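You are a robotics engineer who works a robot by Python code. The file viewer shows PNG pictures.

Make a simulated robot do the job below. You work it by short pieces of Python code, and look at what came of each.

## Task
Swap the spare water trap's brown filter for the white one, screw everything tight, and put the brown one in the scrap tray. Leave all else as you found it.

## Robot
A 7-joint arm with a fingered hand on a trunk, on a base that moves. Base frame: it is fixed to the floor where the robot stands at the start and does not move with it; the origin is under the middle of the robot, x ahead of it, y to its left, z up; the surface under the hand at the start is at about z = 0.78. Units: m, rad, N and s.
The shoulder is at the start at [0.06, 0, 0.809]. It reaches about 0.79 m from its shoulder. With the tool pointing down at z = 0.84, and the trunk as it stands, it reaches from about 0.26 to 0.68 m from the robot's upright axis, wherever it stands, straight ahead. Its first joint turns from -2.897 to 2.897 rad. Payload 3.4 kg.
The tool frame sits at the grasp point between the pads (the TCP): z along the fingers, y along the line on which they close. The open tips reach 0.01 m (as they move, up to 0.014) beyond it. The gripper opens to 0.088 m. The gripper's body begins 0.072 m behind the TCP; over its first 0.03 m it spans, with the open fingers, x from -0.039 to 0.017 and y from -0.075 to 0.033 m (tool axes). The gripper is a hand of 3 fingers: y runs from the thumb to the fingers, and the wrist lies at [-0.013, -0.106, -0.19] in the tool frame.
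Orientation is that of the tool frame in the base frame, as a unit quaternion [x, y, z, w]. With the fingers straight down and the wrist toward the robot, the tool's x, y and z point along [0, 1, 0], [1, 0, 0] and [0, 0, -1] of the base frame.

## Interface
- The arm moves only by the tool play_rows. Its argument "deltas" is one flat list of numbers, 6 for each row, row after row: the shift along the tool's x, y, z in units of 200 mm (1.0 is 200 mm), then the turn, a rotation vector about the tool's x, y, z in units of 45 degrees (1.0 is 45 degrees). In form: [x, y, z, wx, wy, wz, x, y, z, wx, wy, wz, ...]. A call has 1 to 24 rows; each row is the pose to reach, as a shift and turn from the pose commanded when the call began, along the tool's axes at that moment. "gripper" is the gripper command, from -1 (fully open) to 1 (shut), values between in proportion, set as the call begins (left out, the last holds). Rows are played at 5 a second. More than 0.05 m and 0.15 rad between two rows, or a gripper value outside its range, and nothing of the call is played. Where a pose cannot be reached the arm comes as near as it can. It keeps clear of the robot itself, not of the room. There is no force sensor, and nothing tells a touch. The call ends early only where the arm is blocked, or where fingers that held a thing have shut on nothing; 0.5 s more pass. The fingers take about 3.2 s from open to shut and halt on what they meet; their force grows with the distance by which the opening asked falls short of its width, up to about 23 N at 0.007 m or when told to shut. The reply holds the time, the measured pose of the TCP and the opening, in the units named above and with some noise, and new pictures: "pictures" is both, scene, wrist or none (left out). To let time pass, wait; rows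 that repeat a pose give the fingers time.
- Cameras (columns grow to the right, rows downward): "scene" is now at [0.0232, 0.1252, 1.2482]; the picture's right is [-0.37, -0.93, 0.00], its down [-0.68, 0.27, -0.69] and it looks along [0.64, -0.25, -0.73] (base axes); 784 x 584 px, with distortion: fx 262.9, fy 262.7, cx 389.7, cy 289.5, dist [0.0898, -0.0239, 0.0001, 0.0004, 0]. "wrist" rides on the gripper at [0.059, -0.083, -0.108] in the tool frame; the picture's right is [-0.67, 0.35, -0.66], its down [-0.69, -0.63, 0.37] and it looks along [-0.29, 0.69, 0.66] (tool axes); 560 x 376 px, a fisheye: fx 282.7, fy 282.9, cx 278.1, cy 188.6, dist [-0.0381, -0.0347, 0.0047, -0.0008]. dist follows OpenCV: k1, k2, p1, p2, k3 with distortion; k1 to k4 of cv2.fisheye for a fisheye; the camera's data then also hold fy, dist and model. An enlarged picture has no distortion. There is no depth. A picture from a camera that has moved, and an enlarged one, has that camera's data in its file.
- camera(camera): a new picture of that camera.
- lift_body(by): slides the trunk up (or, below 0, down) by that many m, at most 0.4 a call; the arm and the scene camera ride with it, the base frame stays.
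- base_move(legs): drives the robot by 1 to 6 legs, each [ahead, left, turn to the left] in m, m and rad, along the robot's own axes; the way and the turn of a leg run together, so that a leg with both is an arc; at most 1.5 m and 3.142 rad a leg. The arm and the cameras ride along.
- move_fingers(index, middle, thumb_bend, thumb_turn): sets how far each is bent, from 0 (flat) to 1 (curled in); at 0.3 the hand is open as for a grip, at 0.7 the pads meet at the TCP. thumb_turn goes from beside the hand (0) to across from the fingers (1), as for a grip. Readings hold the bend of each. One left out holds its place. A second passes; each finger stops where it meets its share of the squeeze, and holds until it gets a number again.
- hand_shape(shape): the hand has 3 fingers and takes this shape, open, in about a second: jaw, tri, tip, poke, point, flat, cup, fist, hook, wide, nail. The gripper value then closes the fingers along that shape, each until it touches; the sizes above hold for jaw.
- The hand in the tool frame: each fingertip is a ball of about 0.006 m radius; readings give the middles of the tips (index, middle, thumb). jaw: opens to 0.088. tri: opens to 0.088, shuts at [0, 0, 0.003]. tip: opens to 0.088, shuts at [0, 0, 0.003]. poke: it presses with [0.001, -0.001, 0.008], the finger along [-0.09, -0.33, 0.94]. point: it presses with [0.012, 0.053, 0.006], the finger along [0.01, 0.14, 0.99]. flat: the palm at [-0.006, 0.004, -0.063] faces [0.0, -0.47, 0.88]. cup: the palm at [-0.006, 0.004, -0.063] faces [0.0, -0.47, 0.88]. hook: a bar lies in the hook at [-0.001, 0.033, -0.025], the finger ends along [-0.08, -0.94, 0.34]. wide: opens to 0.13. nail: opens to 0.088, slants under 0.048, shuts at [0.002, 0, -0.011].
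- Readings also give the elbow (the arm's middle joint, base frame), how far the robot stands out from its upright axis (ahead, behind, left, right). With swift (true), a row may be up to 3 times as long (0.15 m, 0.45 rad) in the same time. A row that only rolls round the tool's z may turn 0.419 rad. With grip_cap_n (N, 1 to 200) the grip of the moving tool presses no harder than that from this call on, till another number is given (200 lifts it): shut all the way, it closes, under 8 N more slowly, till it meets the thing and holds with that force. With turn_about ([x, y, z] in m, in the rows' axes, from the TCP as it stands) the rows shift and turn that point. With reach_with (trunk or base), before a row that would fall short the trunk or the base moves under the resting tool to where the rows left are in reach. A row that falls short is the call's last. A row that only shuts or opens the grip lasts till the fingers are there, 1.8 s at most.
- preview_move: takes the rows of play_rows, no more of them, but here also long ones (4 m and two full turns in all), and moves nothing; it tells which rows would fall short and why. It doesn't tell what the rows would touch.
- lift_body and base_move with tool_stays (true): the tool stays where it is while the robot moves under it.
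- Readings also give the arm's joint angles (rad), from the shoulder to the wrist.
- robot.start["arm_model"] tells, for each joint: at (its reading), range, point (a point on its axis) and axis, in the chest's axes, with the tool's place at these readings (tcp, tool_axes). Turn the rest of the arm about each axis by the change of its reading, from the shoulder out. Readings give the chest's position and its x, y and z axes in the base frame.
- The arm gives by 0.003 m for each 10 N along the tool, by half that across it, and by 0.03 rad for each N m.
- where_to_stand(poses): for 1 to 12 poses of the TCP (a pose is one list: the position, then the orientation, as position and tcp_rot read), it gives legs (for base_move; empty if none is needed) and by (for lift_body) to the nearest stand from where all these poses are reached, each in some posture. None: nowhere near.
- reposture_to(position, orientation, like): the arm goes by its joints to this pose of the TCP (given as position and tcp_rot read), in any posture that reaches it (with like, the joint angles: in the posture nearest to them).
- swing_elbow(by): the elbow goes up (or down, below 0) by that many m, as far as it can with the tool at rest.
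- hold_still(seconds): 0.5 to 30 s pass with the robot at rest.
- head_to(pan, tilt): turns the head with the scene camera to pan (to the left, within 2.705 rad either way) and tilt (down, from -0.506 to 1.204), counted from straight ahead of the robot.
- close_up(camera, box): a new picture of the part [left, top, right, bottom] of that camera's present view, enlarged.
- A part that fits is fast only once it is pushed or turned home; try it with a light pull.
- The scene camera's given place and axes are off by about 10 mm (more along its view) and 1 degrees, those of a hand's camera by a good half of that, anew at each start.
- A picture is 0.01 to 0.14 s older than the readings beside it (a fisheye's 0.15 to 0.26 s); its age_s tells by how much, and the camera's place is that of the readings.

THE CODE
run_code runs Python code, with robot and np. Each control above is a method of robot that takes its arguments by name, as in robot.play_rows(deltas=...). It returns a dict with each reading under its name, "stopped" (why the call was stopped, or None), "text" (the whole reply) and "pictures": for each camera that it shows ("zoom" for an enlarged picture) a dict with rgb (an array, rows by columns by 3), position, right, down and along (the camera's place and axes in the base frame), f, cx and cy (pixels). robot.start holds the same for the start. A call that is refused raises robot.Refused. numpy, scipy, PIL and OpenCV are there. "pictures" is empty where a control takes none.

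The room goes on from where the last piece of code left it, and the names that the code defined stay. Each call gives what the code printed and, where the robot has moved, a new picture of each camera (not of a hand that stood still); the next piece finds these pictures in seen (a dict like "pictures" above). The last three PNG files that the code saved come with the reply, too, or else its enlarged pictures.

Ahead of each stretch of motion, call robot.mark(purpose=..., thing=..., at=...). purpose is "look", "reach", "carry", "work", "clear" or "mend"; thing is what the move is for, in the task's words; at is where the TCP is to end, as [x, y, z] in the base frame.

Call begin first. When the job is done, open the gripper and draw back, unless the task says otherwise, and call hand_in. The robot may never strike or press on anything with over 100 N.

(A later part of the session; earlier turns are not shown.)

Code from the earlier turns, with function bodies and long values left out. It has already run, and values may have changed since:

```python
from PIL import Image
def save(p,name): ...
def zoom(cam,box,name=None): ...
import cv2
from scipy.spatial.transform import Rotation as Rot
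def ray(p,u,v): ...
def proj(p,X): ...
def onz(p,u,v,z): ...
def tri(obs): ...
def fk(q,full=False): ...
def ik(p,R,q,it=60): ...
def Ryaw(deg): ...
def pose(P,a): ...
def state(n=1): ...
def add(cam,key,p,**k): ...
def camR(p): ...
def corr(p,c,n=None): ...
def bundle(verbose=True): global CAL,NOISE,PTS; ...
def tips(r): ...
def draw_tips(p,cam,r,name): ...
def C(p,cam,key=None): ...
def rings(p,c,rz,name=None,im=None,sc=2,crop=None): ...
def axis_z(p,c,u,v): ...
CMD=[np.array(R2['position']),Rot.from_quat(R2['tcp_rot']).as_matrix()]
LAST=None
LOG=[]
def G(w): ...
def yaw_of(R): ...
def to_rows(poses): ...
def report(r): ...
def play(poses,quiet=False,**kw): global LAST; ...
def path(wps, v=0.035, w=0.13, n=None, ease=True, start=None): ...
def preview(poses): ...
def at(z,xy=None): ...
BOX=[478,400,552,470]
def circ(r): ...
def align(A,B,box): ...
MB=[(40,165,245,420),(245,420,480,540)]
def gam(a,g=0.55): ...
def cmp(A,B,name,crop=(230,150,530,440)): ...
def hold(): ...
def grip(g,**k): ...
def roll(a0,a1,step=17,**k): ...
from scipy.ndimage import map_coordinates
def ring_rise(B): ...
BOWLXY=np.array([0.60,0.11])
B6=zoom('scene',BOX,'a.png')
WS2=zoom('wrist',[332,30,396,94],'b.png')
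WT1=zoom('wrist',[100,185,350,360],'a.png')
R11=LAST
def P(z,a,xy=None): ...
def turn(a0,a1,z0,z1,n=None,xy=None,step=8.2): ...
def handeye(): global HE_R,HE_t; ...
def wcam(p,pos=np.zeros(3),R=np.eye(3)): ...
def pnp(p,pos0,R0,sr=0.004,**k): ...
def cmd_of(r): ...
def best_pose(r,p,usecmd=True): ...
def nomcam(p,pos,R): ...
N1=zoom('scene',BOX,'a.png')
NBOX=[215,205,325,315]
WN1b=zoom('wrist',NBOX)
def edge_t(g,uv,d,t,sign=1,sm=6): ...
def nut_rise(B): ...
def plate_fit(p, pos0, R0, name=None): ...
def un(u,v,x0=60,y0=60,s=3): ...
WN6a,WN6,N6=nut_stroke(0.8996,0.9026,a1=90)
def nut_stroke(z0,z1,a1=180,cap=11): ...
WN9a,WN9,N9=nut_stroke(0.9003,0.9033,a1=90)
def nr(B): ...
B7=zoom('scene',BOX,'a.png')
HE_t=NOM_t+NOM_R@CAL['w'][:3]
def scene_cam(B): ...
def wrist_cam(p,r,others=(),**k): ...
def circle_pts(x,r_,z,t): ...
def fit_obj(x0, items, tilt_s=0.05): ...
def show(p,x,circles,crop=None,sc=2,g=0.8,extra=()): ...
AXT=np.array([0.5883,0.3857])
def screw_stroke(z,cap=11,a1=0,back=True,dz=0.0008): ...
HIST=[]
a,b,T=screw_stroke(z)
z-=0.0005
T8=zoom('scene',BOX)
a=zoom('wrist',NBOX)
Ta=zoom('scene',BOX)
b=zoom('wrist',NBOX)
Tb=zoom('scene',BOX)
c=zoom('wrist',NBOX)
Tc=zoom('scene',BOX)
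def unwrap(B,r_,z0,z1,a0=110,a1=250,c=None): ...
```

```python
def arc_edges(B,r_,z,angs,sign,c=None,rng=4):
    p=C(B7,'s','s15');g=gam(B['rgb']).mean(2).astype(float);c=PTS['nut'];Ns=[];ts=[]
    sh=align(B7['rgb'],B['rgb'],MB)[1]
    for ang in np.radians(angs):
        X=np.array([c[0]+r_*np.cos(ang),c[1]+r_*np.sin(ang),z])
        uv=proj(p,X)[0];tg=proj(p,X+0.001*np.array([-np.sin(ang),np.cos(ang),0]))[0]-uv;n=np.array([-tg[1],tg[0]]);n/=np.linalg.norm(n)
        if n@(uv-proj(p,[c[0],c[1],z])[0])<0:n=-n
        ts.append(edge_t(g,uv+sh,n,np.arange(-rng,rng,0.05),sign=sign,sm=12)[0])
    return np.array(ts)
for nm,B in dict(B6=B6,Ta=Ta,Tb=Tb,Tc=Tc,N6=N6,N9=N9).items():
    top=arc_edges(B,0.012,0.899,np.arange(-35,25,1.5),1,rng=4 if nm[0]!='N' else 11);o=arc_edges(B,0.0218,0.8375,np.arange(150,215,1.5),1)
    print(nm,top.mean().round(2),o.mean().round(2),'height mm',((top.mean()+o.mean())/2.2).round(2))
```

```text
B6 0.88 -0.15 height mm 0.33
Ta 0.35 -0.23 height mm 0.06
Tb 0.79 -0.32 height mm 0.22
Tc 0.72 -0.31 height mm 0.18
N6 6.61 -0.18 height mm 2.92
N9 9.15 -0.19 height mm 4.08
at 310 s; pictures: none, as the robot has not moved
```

```python
r=play(turn(65,32,0.8967,0.8966,step=6),pictures='both');d=zoom('wrist',NBOX);Td=zoom('scene',BOX)
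Image.fromarray(gam(np.hstack([c['rgb'],d['rgb']]))).save('b.png')
cmp(Tc,Td,'a.png',crop=(300,90,520,290))
Image.fromarray(np.vstack([unwrap(B,0.0124,0.888,0.899) for B in (B6,Ta,Tb,Tc,Td)])).save('c.png')
def nh(B): return ((arc_edges(B,0.012,0.899,np.arange(-35,25,1.5),1)+arc_edges(B,0.0218,0.8375,np.arange(150,215,1.5),1).mean())/2.2).round(2)
print(nh(Td)-nh(B6))
```

```text
t 312.0 stop None pos [0.5861 0.3881 0.8968] err mm [-2.3  1.7  0.2] yaw 32.4 roterr deg [0.21 0.14 0.36] w 0.0158
   q [-0.384, -0.079, -0.119, 2.313, 0.559, 0.335, -0.777] tips [[0.0059, 0.0123, 0.0029], [-0.0096, 0.0138, 0.0012], [-0.0017, -0.0146, 0.0019]] chest [0.174, 0.2473, 0.9874]
shift [1.1874 0.2835]
[ 1.44 -1.09  0.09  0.34  1.21 -0.98  1.05  1.07  0.32  0.8  -1.87 -1.64 -1.11 -0.44 -0.14 -0.11 -0.05 -0.09 -0.09 -0.16 -0.19 -0.16 -0.23 -0.34
 -0.41 -0.5  -0.32 -0.16 -0.23 -0.2  -0.2  -0.18 -0.23 -0.18 -0.16 -0.14 -0.16 -0.23 -0.4  -0.34]
at 312 s; pictures: scene, wrist, b.png, a.png, c.png
```

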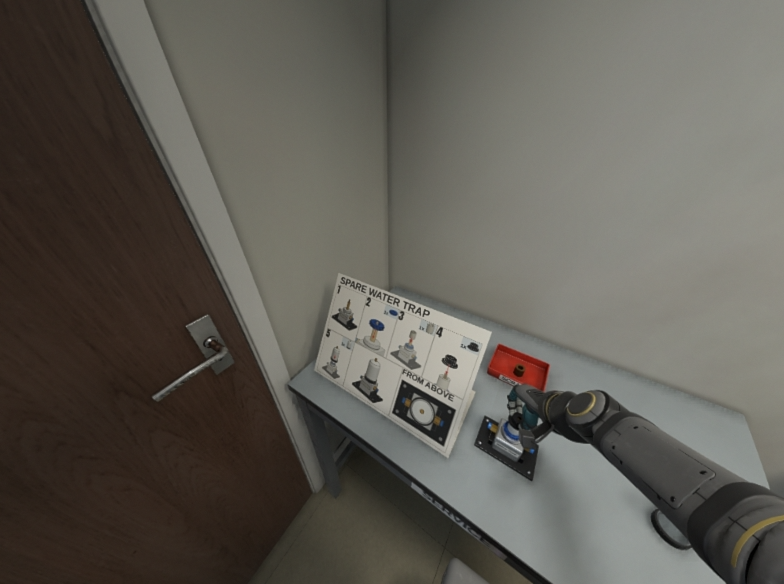

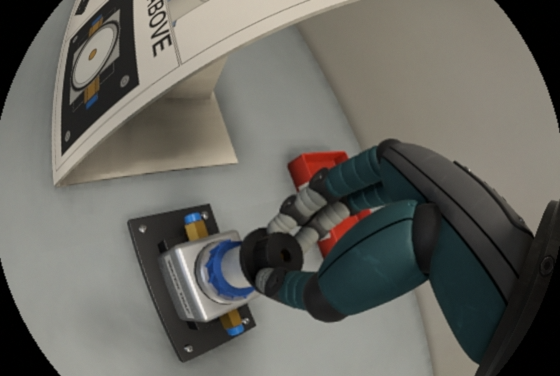

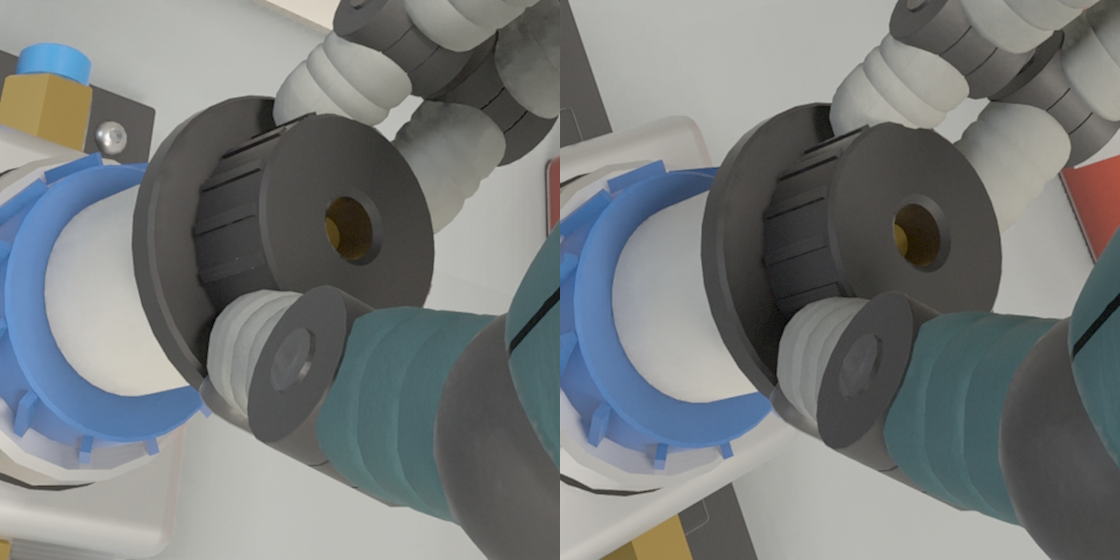

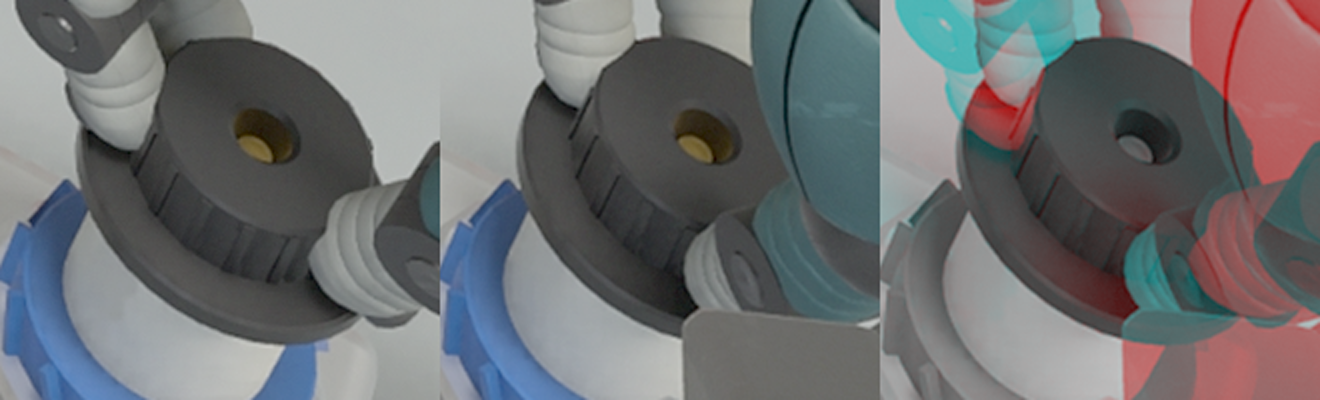

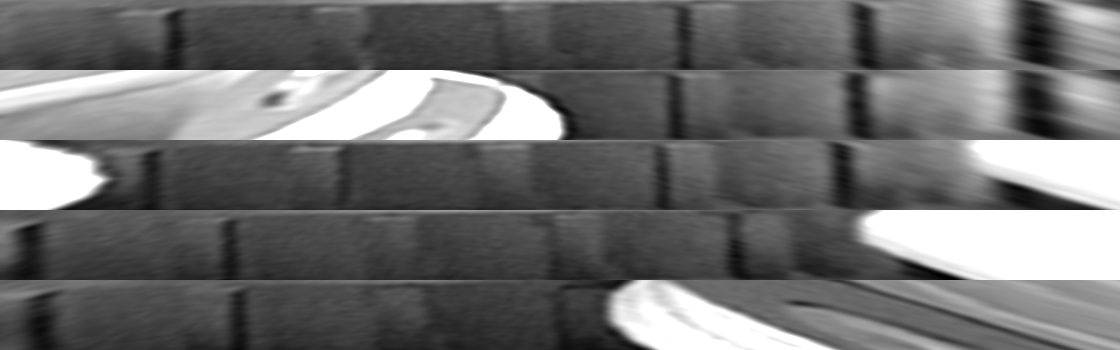

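```python
r=play(turn(32,21,0.8966,0.8966,step=6),pictures='both');e=zoom('wrist',NBOX);Te=zoom('scene',BOX)
Image.fromarray(gam(np.hstack([d['rgb'],e['rgb']]))).save('b.png')
cmp(Td,Te,'a.png',crop=(300,90,520,290))
Image.fromarray(np.vstack([unwrap(B,0.0124,0.888,0.899,a0=90,a1=230) for B in (B6,Ta,Tb,Tc,Td,Te)])).save('c.png')
print(nh(Te)-nh(B6))
```

```text
t 313.7 stop stopped in row 3: the held thing left the tool; the commanded pose is now the measured one pos [0.5936 0.3919 0.8971] err mm [5.1 5.6 0.5] yaw 20.8 roterr deg [ 0.47 -0.32 -0.22] w 0.0068
   q [-0.271, -0.086, 0.072, 2.32, 0.094, 0.251, -0.101] tips [[0.005, 0.0062, 0.0019], [-0.0102, 0.0076, 0.0018], [0.012, 0.0085, -0.0049]] chest [0.1753, 0.2481, 0.9888]
clock: 313.7
position: [0.5936, 0.3919, 0.8971]
tcp_rot: [0.568, 0.823, 0.005, 0.0]
width: 0.0068
shape: jaw
bend: [0.7, 0.7, 0.75, 0.96]
fingertips: [[0.005, 0.0062, 0.0019], [-0.0102, 0.0076, 0.0018], [0.012, 0.0085, -0.0049]]
joint angles: [-0.271, -0.086, 0.072, 2.32, 0.094, 0.251, -0.101]
elbow: [0.2476, 0.251, 1.2525]
joints allow a turn about the tool's z of: [0.0, 0.0]
trunk travel left (down, up): [-0.461, 0.129]
robot x, y, heading: [0.1771, 0.2439, 0.0]
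stands out: [0.464, 0.277, 0.276, 0.276]
chest position: [0.1753, 0.2481, 0.9888]
chest axes: [[1.0, -0.0013, -0.0006], [0.0013, 1.0, -0.001], [0.0006, 0.001, 1.0]]
head pan, tilt: [0.55, 0.648]
stopped in row 3: the held thing left the tool; the commanded pose is now the measured one
shift [-0.7853  2.8057]
[ 1.71  1.07  0.96  1.51  0.83 -0.48 -1.08 -1.58 -0.5   1.03 -1.73 -0.32  1.12  0.5   0.84  0.55  0.55 -0.04  0.51  0.25  0.41 -0.52 -0.43  0.
  0.84 -1.61 -1.29  0.49  0.62 -1.88 -0.56 -0.5   0.64  0.16 -1.15 -0.41 -1.4  -0.75 -0.1  -1.25]
at 314 s; pictures: scene, wrist, b.png, a.png, c.png
```

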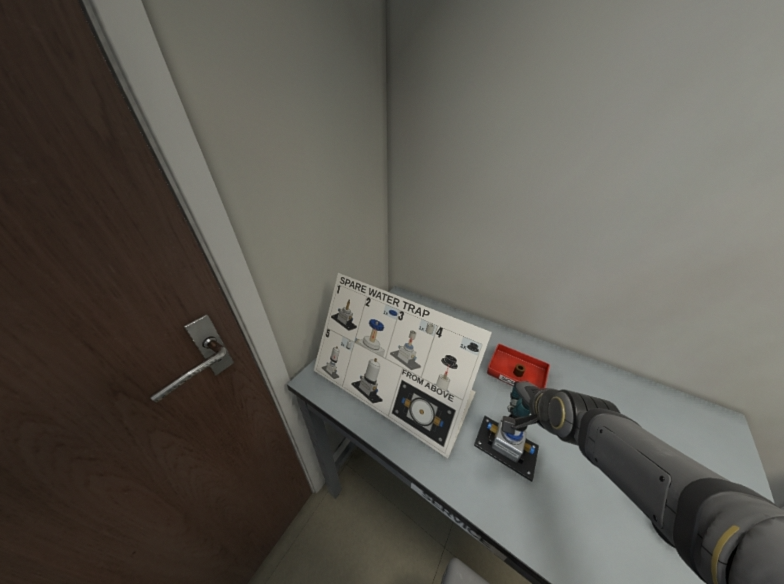

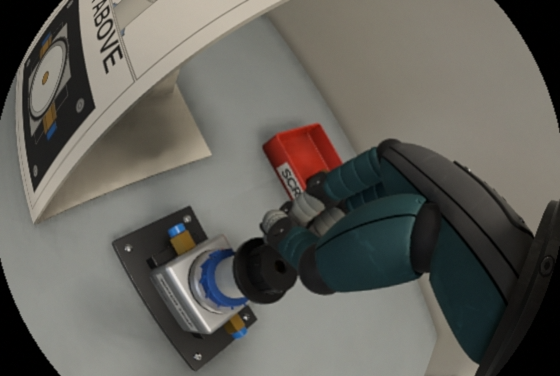

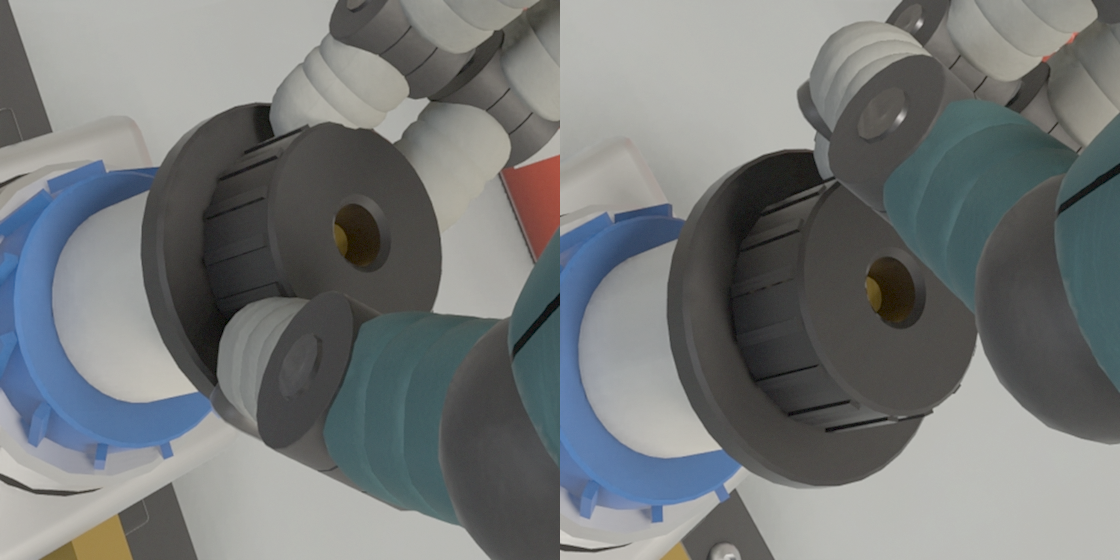

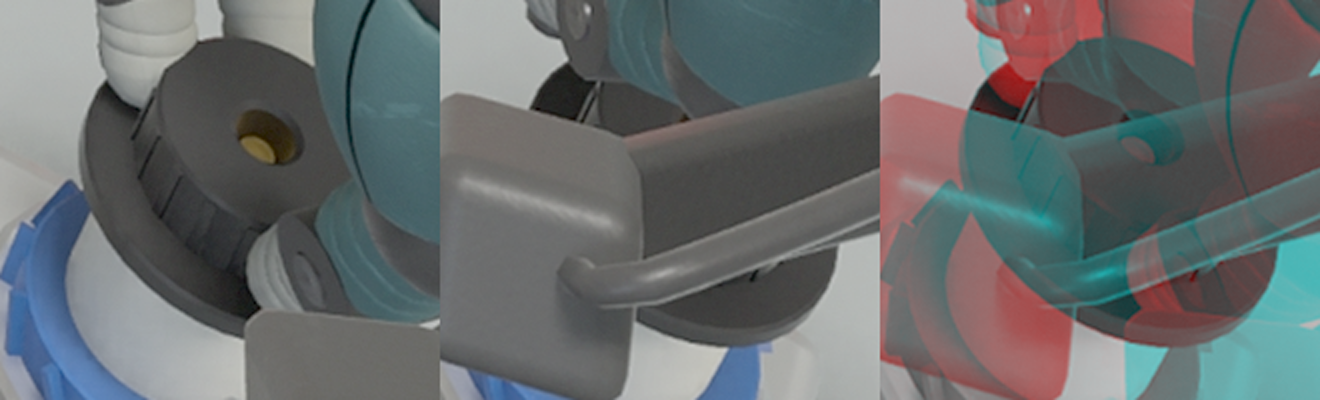

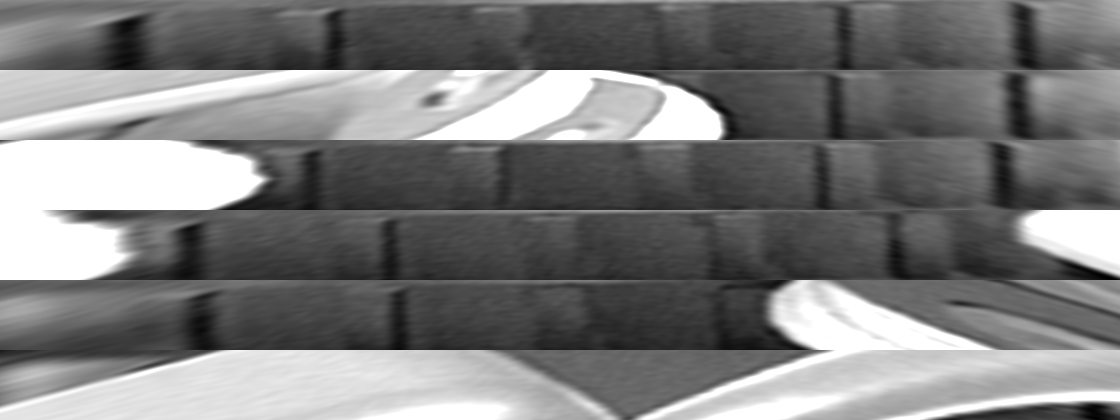

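```python
Rslip=LAST
pos,R=best_pose(LAST,e,usecmd=False);print(pos,yaw_of(R),np.degrees(Rot.from_matrix(R@Ryaw(yaw_of(R)).T).as_rotvec()))
CMD[0]=pos.copy();CMD[1]=R.copy()
robot.mark(purpose='clear',thing="black filter nut",at=[0.595,0.37,0.935])
ty=R[:,1]
r=play([(pos+0.002*ty+[0,0,0.003],R),(pos+0.003*ty+[0,0,0.011],R),(pos+0.003*ty+[0,0,0.021],R)])
r=play(path([(np.array([0.593,0.372,0.935]),Ryaw(75))]),gripper=G(0.046),pictures='both');R26=LAST
Tf=zoom('scene',BOX);f_=zoom('wrist',[150,185,330,340],'b.png')
cmp(B6,Tf,'a.png',crop=(300,90,520,290))
Image.fromarray(np.vstack([unwrap(B,0.0124,0.888,0.899) for B in (B6,Ta,Tb,Tc,Td,Tf)])).save('c.png')
print(nh(Tf)-nh(B6))
```

```text
[0.5936 0.3918 0.897 ] 20.817672700987554 [ 0.4906 -0.3893 -0.    ]
t 315.0 stop None pos [0.5926 0.39   0.919 ] err mm [-3.8 -2.9  1. ] yaw 20.8 roterr deg [-0.3   0.26 -0.04] w 0.0012
   q [-0.264, -0.126, 0.073, 2.279, 0.084, 0.339, -0.094] tips [[0.0051, 0.0048, 0.0028], [-0.0088, 0.0051, 0.0029], [-0.0003, -0.007, 0.0021]] chest [0.1747, 0.2466, 0.9879]
t 317.3 stop None pos [0.5895 0.3692 0.9348] err mm [-3.5 -2.8 -0.2] yaw 75.2 roterr deg [0.   0.   0.18] w 0.0441
   q [-0.356, 0.075, -0.312, 2.007, 0.777, 1.002, -1.677] tips [[0.0057, 0.0285, 0.0028], [-0.0091, 0.0291, 0.0034], [0.0, -0.0286, 0.0033]] chest [0.175, 0.2465, 0.9879]
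shift [ 1.9286 -0.7146]
[ 0.13  0.1   0.12  0.08  0.06  0.05 -0.06 -0.08 -0.06 -0.06  0.05  0.16  0.24  0.25  0.23  0.1   0.1   0.05  0.08  0.05  0.    0.03 -0.04 -0.06
 -0.18 -0.17  0.05  0.33  0.26  0.29  0.24  0.1  -0.02  0.03 -0.01  0.    0.08 -0.04 -0.26 -0.2 ]
at 317 s; pictures: scene, wrist, b.png, a.png, c.png
```

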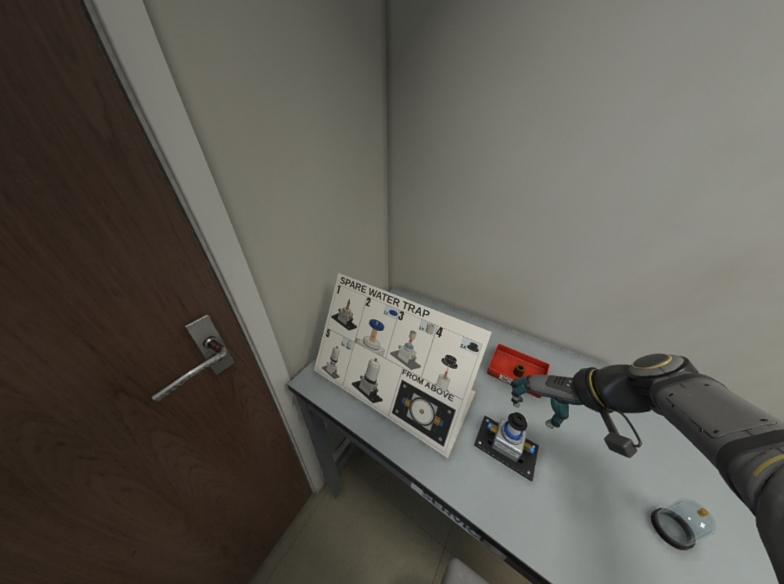

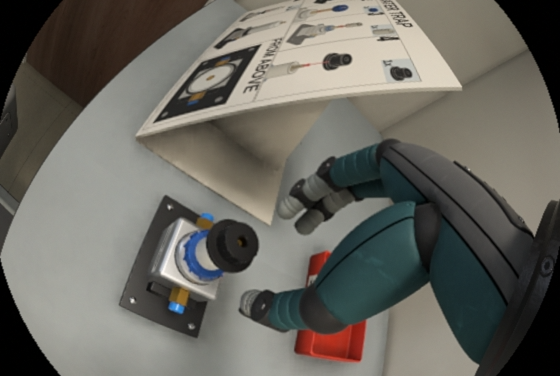

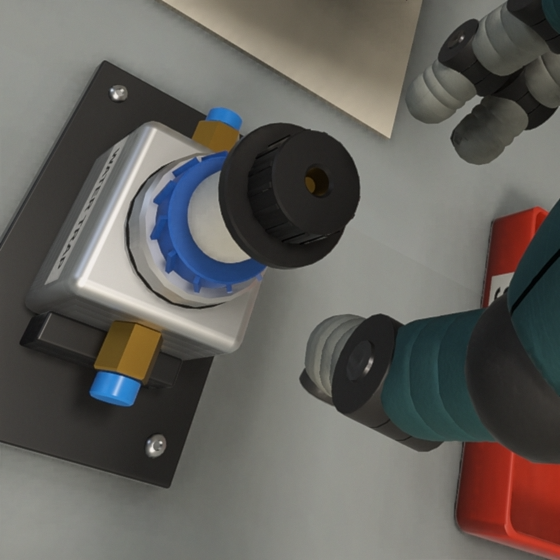

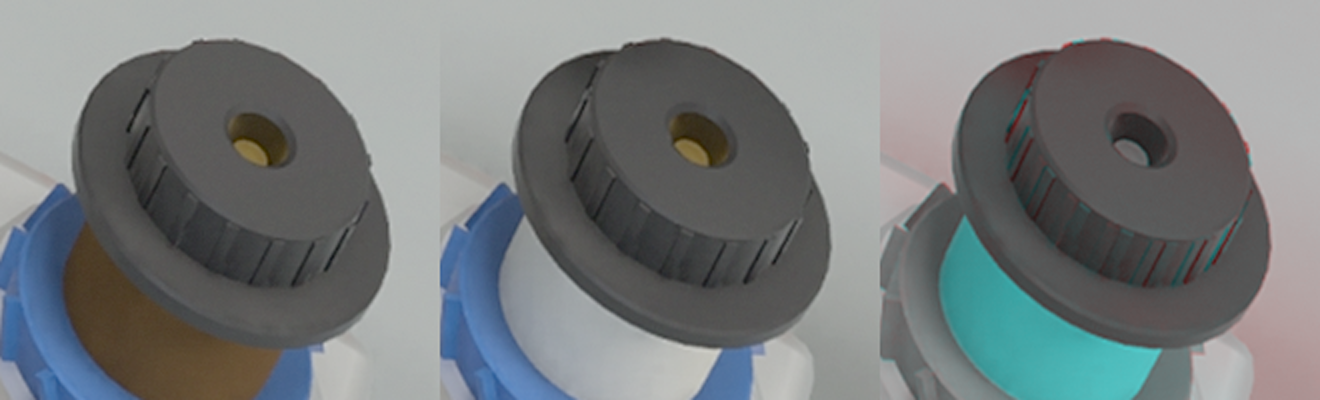

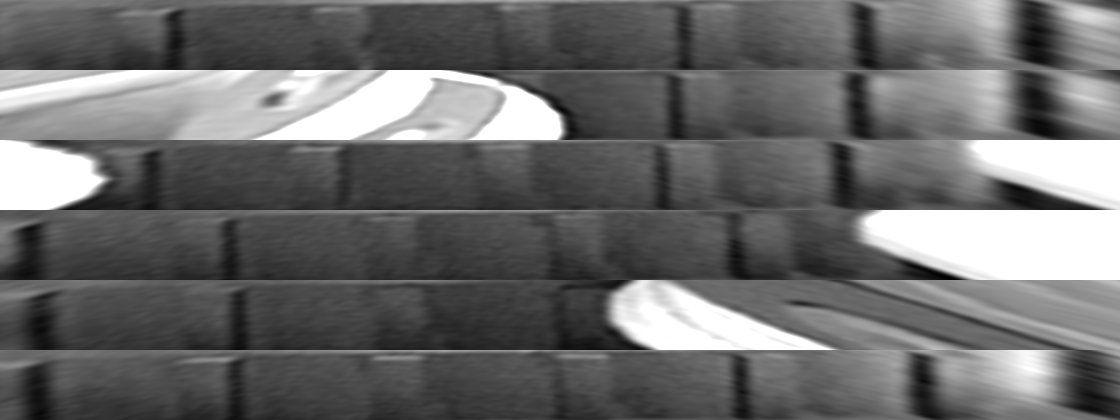

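```python
pos,R=best_pose(R26,f_,usecmd=False)
d_,rv,c_=pnp(f_,pos,R,FL=(118,93),BR=(155,446),cFL=(105,60),cBR=(169,488),nut=(319,180));print(pos,d_,rv,c_)
e1=np.array(LOG[-2][0]['position'])-LOG[-2][1];e2=pos-CMD[0];e3=pos+d_/1000-CMD[0];print(e1,e2,e3)
re=[Rot.from_matrix(Rot.from_quat(LOG[-2][0]['tcp_rot']).as_matrix()@LOG[-2][2].T).as_rotvec(),Rot.from_matrix(R@CMD[1].T).as_rotvec()];print(np.degrees(re))
CMD[0]=CMD[0]+(e1+2*e2+2*e3)/5
CMD[1]=Rot.from_rotvec(0.6*(re[0]+2*re[1])/3).as_matrix()@CMD[1]
robot.mark(purpose='reach',thing="water trap's bowl",at=list(at(0.837,BOWLXY)))
ps=path([(at(0.935,[0.597,0.17]),Ryaw(88)),(at(0.915,[0.6,0.118]),Ryaw(90)),(at(0.893,BOWLXY),Ryaw(90))],v=0.032)
r=play(ps,gripper=G(0.072),pictures='both');R27=LAST
WT2=zoom('wrist',[100,185,350,360],'b.png')
WS5=zoom('wrist',[255,30,375,150],'a.png')
```

```text
[0.59   0.369  0.9344] [ 0.09  1.09 -0.19] [ 0.13 -0.01 -0.66] 5.7
[-0.0038 -0.0029  0.001 ] [-0.003  -0.003  -0.0006] [-0.0029 -0.0019 -0.0008]
[[-0.3018  0.2593 -0.0412]
 [-0.0525 -0.0131  0.1208]]
t 319.8 stop None pos [0.5997 0.1115 0.8946] err mm [-0.3  1.5  1.6] yaw 90.1 roterr deg [0.23 0.11 0.11] w 0.0726
   q [0.171, 0.569, -0.527, 1.543, 0.754, 1.597, -2.44] tips [[0.0066, 0.0419, 0.0038], [-0.0095, 0.041, 0.0029], [-0.0005, -0.0431, 0.0028]] chest [0.1752, 0.2462, 0.9877]
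at 320 s; pictures: scene, wrist, b.png, a.png
```

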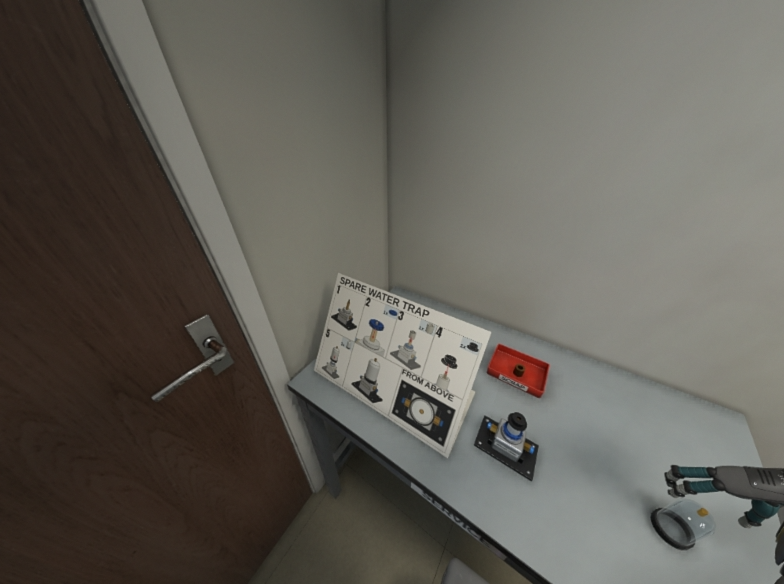

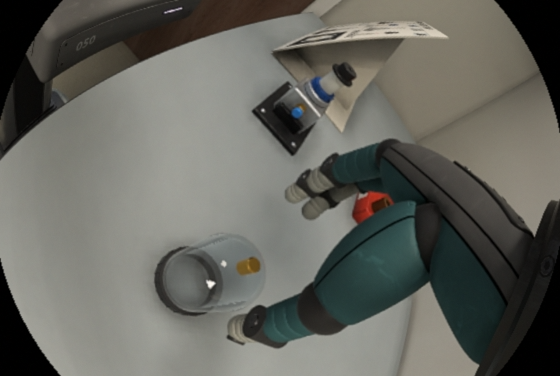

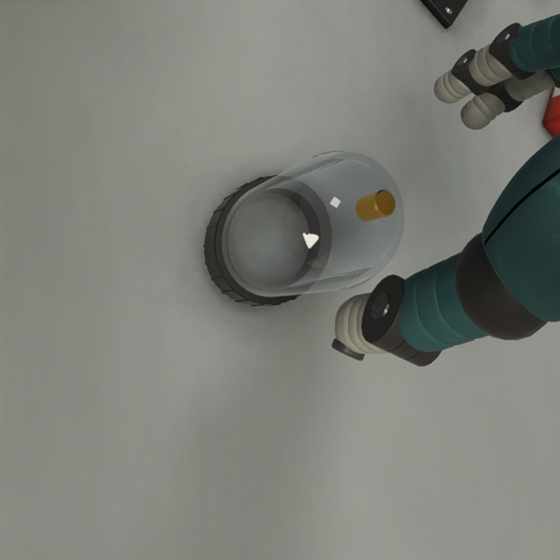

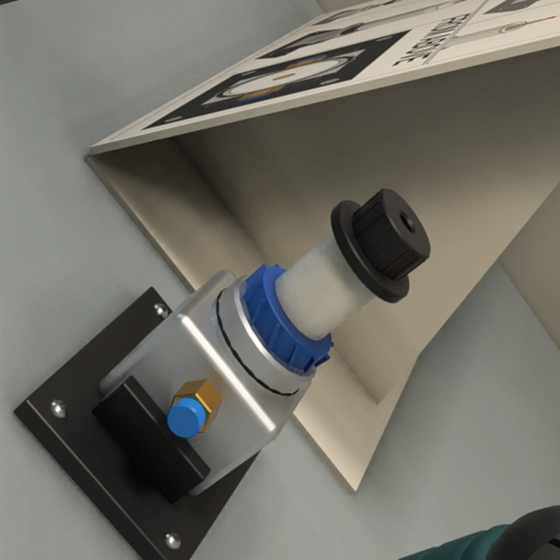

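```python
pos,R=best_pose(R27,WT2);X=onz(wcam(WT2,pos,R),386,203,0.8768);print(pos,X)
X1=onz(wcam(WT1,*best_pose(R11,WT1)),526,155,0.8768);print(X1)
BXY=(X[:2]+X1[:2])/2;CT=np.array([-0.0003,-0.001,0])
r=play([P(z,90,BXY) for z in (0.884,0.868,0.852,0.841,0.8365)])
a=zoom('wrist',[100,185,350,360])
r=grip(1.0,grip_cap_n=16,pictures='both');print(circ(r));R28=LAST
WT3=zoom('wrist',[100,185,350,360]);Image.fromarray(np.hstack([a['rgb'],WT3['rgb']])).save('b.png')
WS6=zoom('wrist',[335,28,399,92]);Image.fromarray(np.hstack([WS2['rgb'],WS6['rgb']])).save('a.png')
```

```text
[0.5999 0.1107 0.894 ] [0.5994 0.1066 0.8768]
[0.5996 0.1077 0.8768]
t 321.3 stop None pos [0.6015 0.1084 0.837 ] err mm [2.3 0.2 0.5] yaw 90.1 roterr deg [0.23 0.11 0.11] w 0.0726
   q [0.206, 0.668, -0.485, 1.583, 0.789, 1.489, -2.527] tips [[0.0066, 0.0419, 0.0038], [-0.0095, 0.041, 0.0029], [-0.0005, -0.0431, 0.0028]] chest [0.1752, 0.2461, 0.9877]
t 323.3 stop None pos [0.6016 0.1083 0.837 ] err mm [2.4 0.1 0.5] yaw 90.1 roterr deg [0.11 0.11 0.11] w 0.0403
   q [0.206, 0.668, -0.485, 1.583, 0.789, 1.489, -2.527] tips [[0.0052, 0.0261, 0.0042], [-0.0101, 0.0234, 0.0027], [-0.0001, -0.0305, 0.0028]] chest [0.1752, 0.2461, 0.9877]
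(array([ 0.0023, -0.0022]), np.float64(0.02842489495328613))
at 323 s; pictures: scene, wrist, b.png, a.png
```

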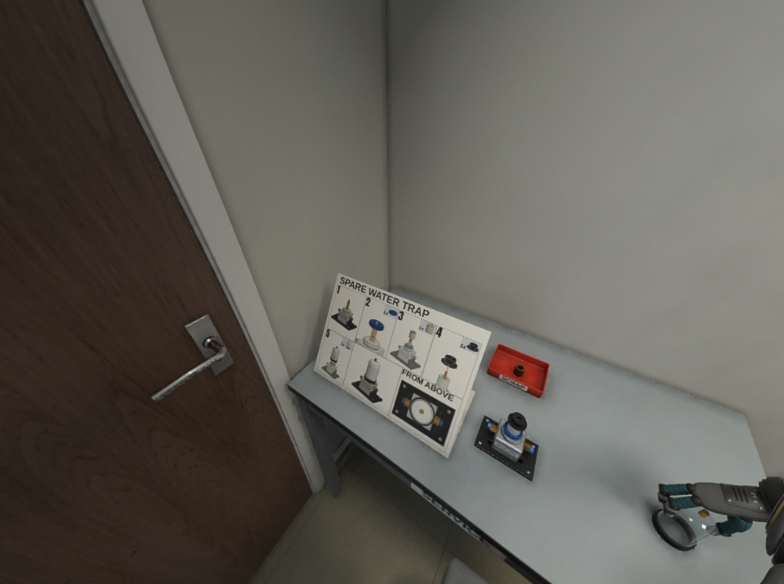

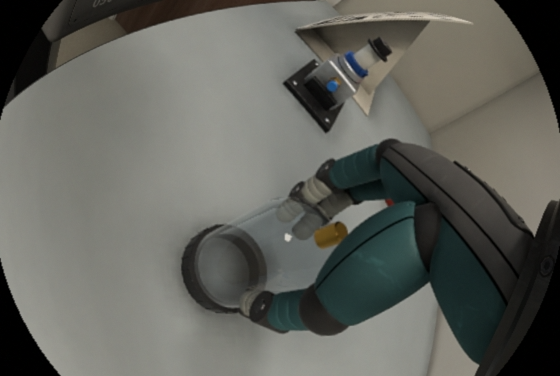

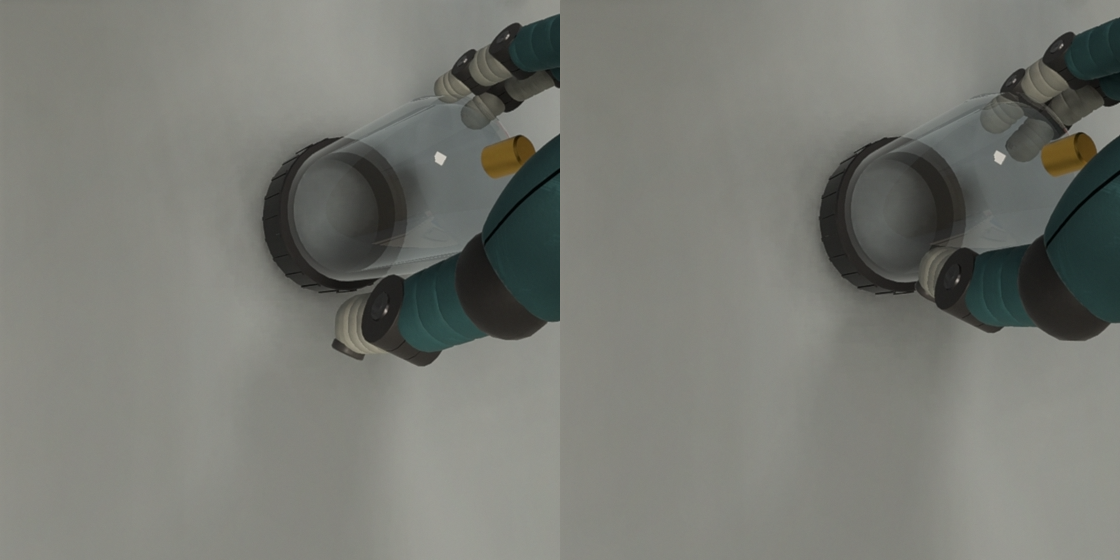

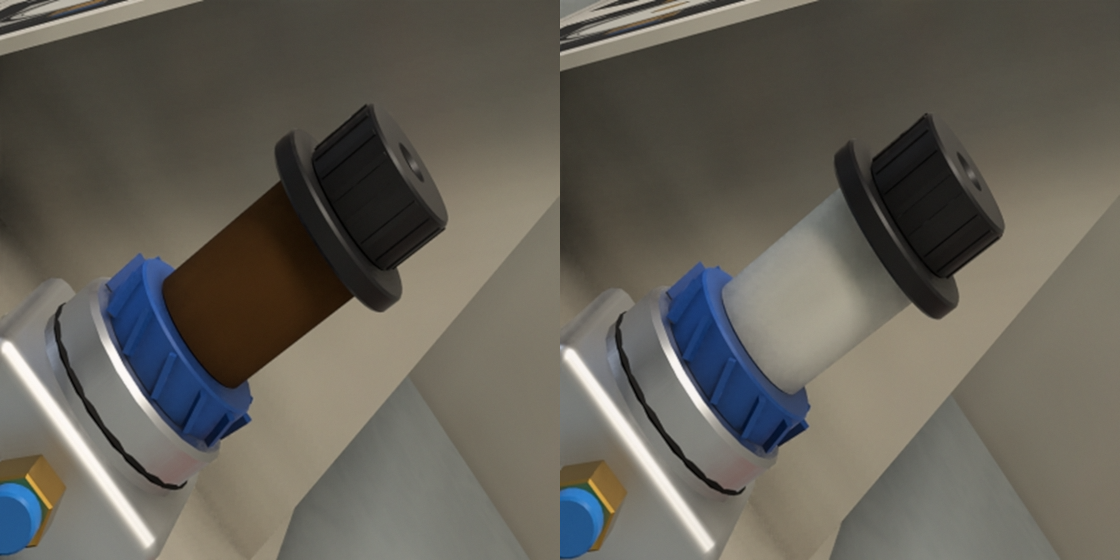

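```python
robot.mark(purpose='carry',thing="water trap's bowl",at=list(at(0.894)))
CMD[0]=CMD[0]+[0.0007,0.0004,0.0005]
c0=CMD[0].copy();CT=np.array([0.0003,-0.002,0]);AXP=AXT.copy()
up=[(c0+[0,0,dz],CMD[1].copy()) for dz in (0.006,0.02)]
ps=path([P(0.92,105,[0.598,0.15]),P(0.975,135,[0.593,0.28]),P(0.98,160,[0.589,0.37]),P(0.973,168)],start=up[-1],ease=False,v=0.032)+[P(z,170) for z in (0.968,0.965)]
t=robot.preview_move(deltas=to_rows(up+ps))['text'];print(t)
if t.startswith('every'):
    r=play(up+ps,pictures='both');R29=LAST
    WC=zoom('wrist',[100,185,350,360]);F6=zoom('scene',BOX,'a.png')
    Image.fromarray(gam(cv2.resize(WC['rgb'][60:420,60:560],None,fx=3,fy=3,interpolation=cv2.INTER_CUBIC),0.7)).save('c.png')
```

```text
every row is in reach
fingertips at the last pose, as now bent (base frame): [[0.559, 0.387, 0.961], [0.564, 0.401, 0.962], [0.615, 0.382, 0.962]]
t 327.0 stop None pos [0.586  0.3869 0.9631] err mm [-0.4  0.6 -1.9] yaw 170.0 roterr deg [0.09 0.07 0.02] w 0.04
   q [-0.389, 0.559, -0.157, 1.246, 0.346, 1.937, -2.71] tips [[0.0061, 0.0258, 0.0033], [-0.0101, 0.0234, 0.0027], [-0.0001, -0.0305, 0.0028]] chest [0.1753, 0.2466, 0.9886]
at 327 s; pictures: scene, wrist, a.png, c.png
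```

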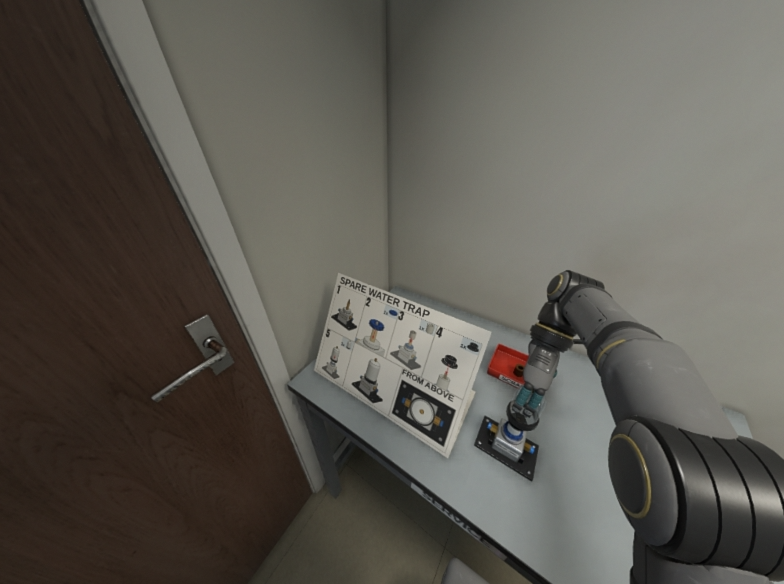

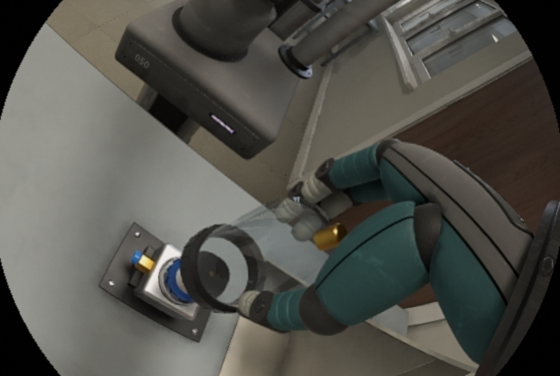

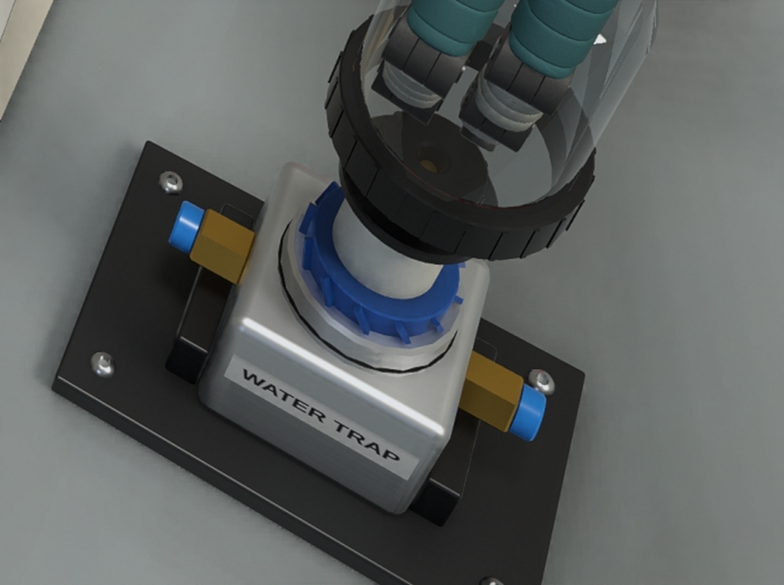

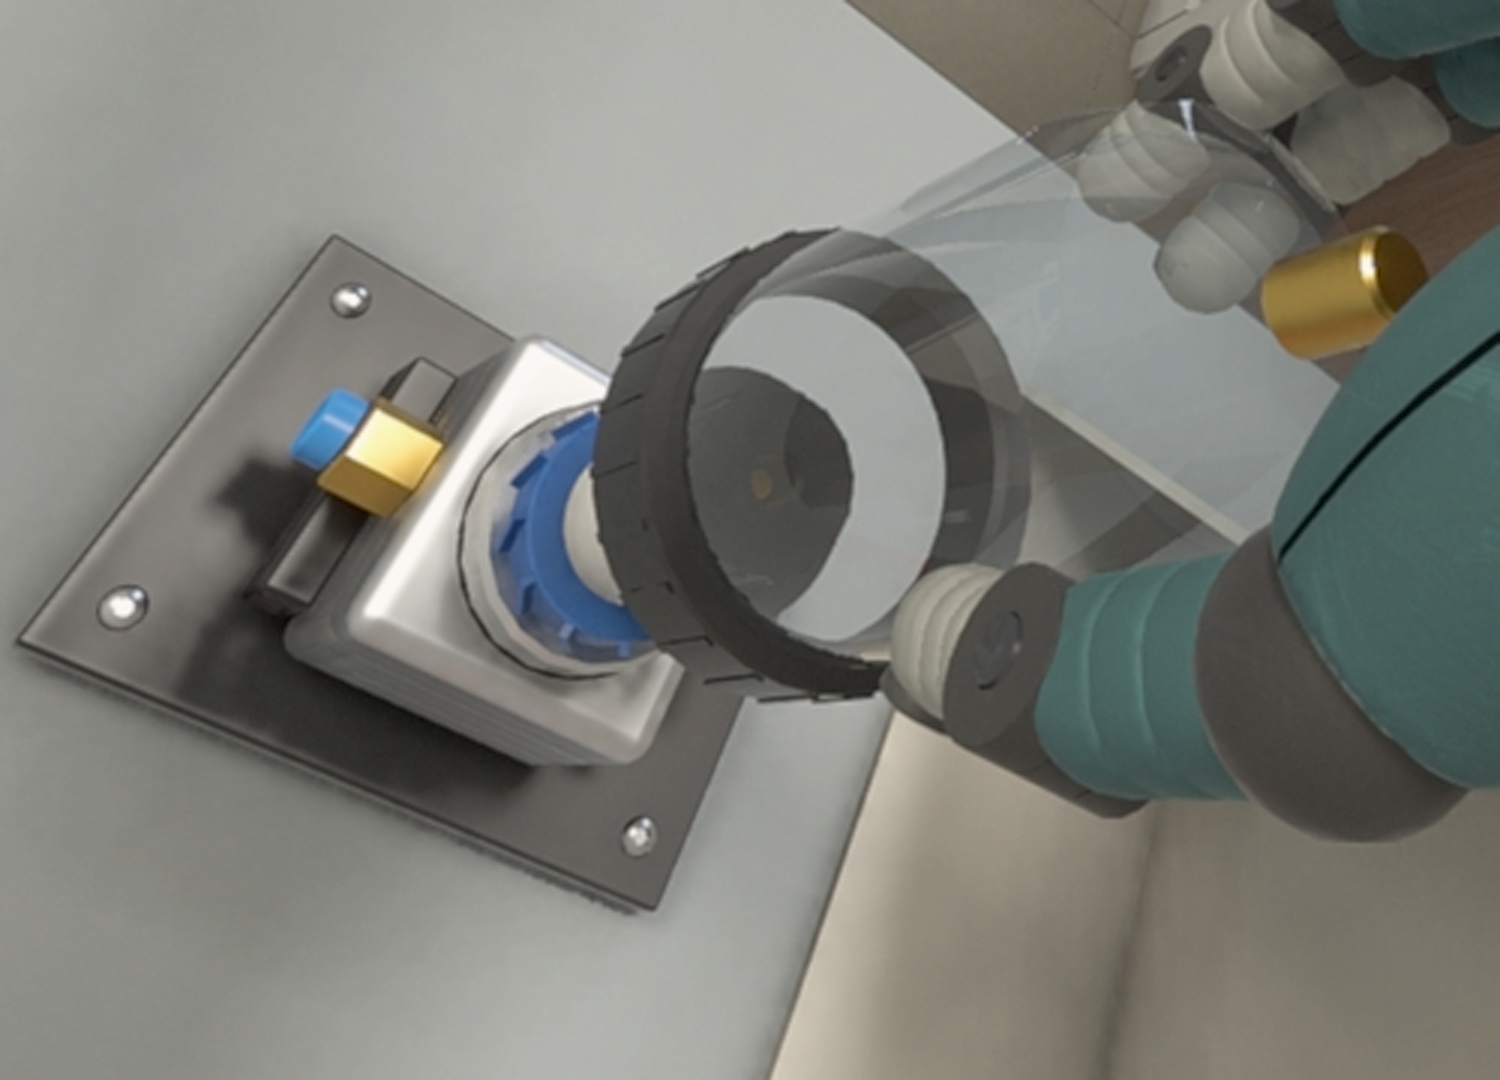

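```python
pw,=wrist_cam(WC,R29,BR=un(123,607),BL=un(639,836),FR=un(350,299),cBR=un(19,638),cBL=un(655,910),cFR=un(333,234))
ps_=scene_cam(F6);ztcp=pw['position'][2]-(Ryaw(170)@HE_t)[2];print(ztcp)
U=lambda L:[un(*q) for q in L]
Wbo=U([(594,480),(600,410),(622,357),(603,560),(632,615),(680,665)]);Wbi=U([(800,296),(860,313),(915,372),(942,440),(943,510),(925,570)]);Wto=U([(880,237),(950,277),(1005,350),(1029,430),(1028,510)])
def circ_fit(pts):
    A=np.c_[2*pts[:,:2],np.ones(len(pts))];s=np.linalg.lstsq(A,(pts[:,:2]**2).sum(1),rcond=None)[0];return s[:2],np.sqrt(s[2]+s[:2]@s[:2])
zb=ztcp-0.0562
for h in (0.013,0.014,0.015):
    c_,r_=circ_fit(np.array([onz(pw,*q,zb+0.0005) for q in Wbo]+[onz(pw,*q,zb+h) for q in Wto]));print(h,(c_-AXT)*1000,r_)
c_,r_=circ_fit(np.array([onz(pw,*q,zb+0.0005) for q in Wbi]));print('inner',(c_-AXT)*1000,r_)
print('drain',(onz(pw,*un(1402,273),zb+0.0963)[:2]-AXT)*1000)
c_,r_=circ_fit(np.array([onz(pw,*q,zb+0.0005) for q in Wbo]+[onz(pw,*q,zb+0.014) for q in Wto]))
x=np.r_[c_,zb,0,0];BC=[(r_,0.0005),(r_,0.014),(0.0218,0.0005),(0.0045,0.0963)];EX=[(0.012,0.899),(0.0215,0.8375)]
Image.fromarray(show(ps_,x,BC,(260,0,640,390),3,g=0.6,extra=EX)).save('a.png')
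Image.fromarray(show(pw,x,BC,(190,100,560,320),4,g=0.6,extra=EX)).save('c.png')
```

```text
pnp [ 0.85 -0.44  1.17] [-0.06  0.04  0.1 ] 3.9
true-cmd mm [ 1.01 -0.09  0.15]
0.9651055362465076
0.013 [ 0.6927 -1.5683] 0.02802769252520462
0.014 [ 0.9404 -1.9137] 0.027653365337732744
0.015 [ 1.1887 -2.2591] 0.027280083859588626
inner [ 1.3569 -1.8299] 0.022882365065159425
drain [-0.2717 -0.1769]
at 327 s; pictures: a.png, c.png
```

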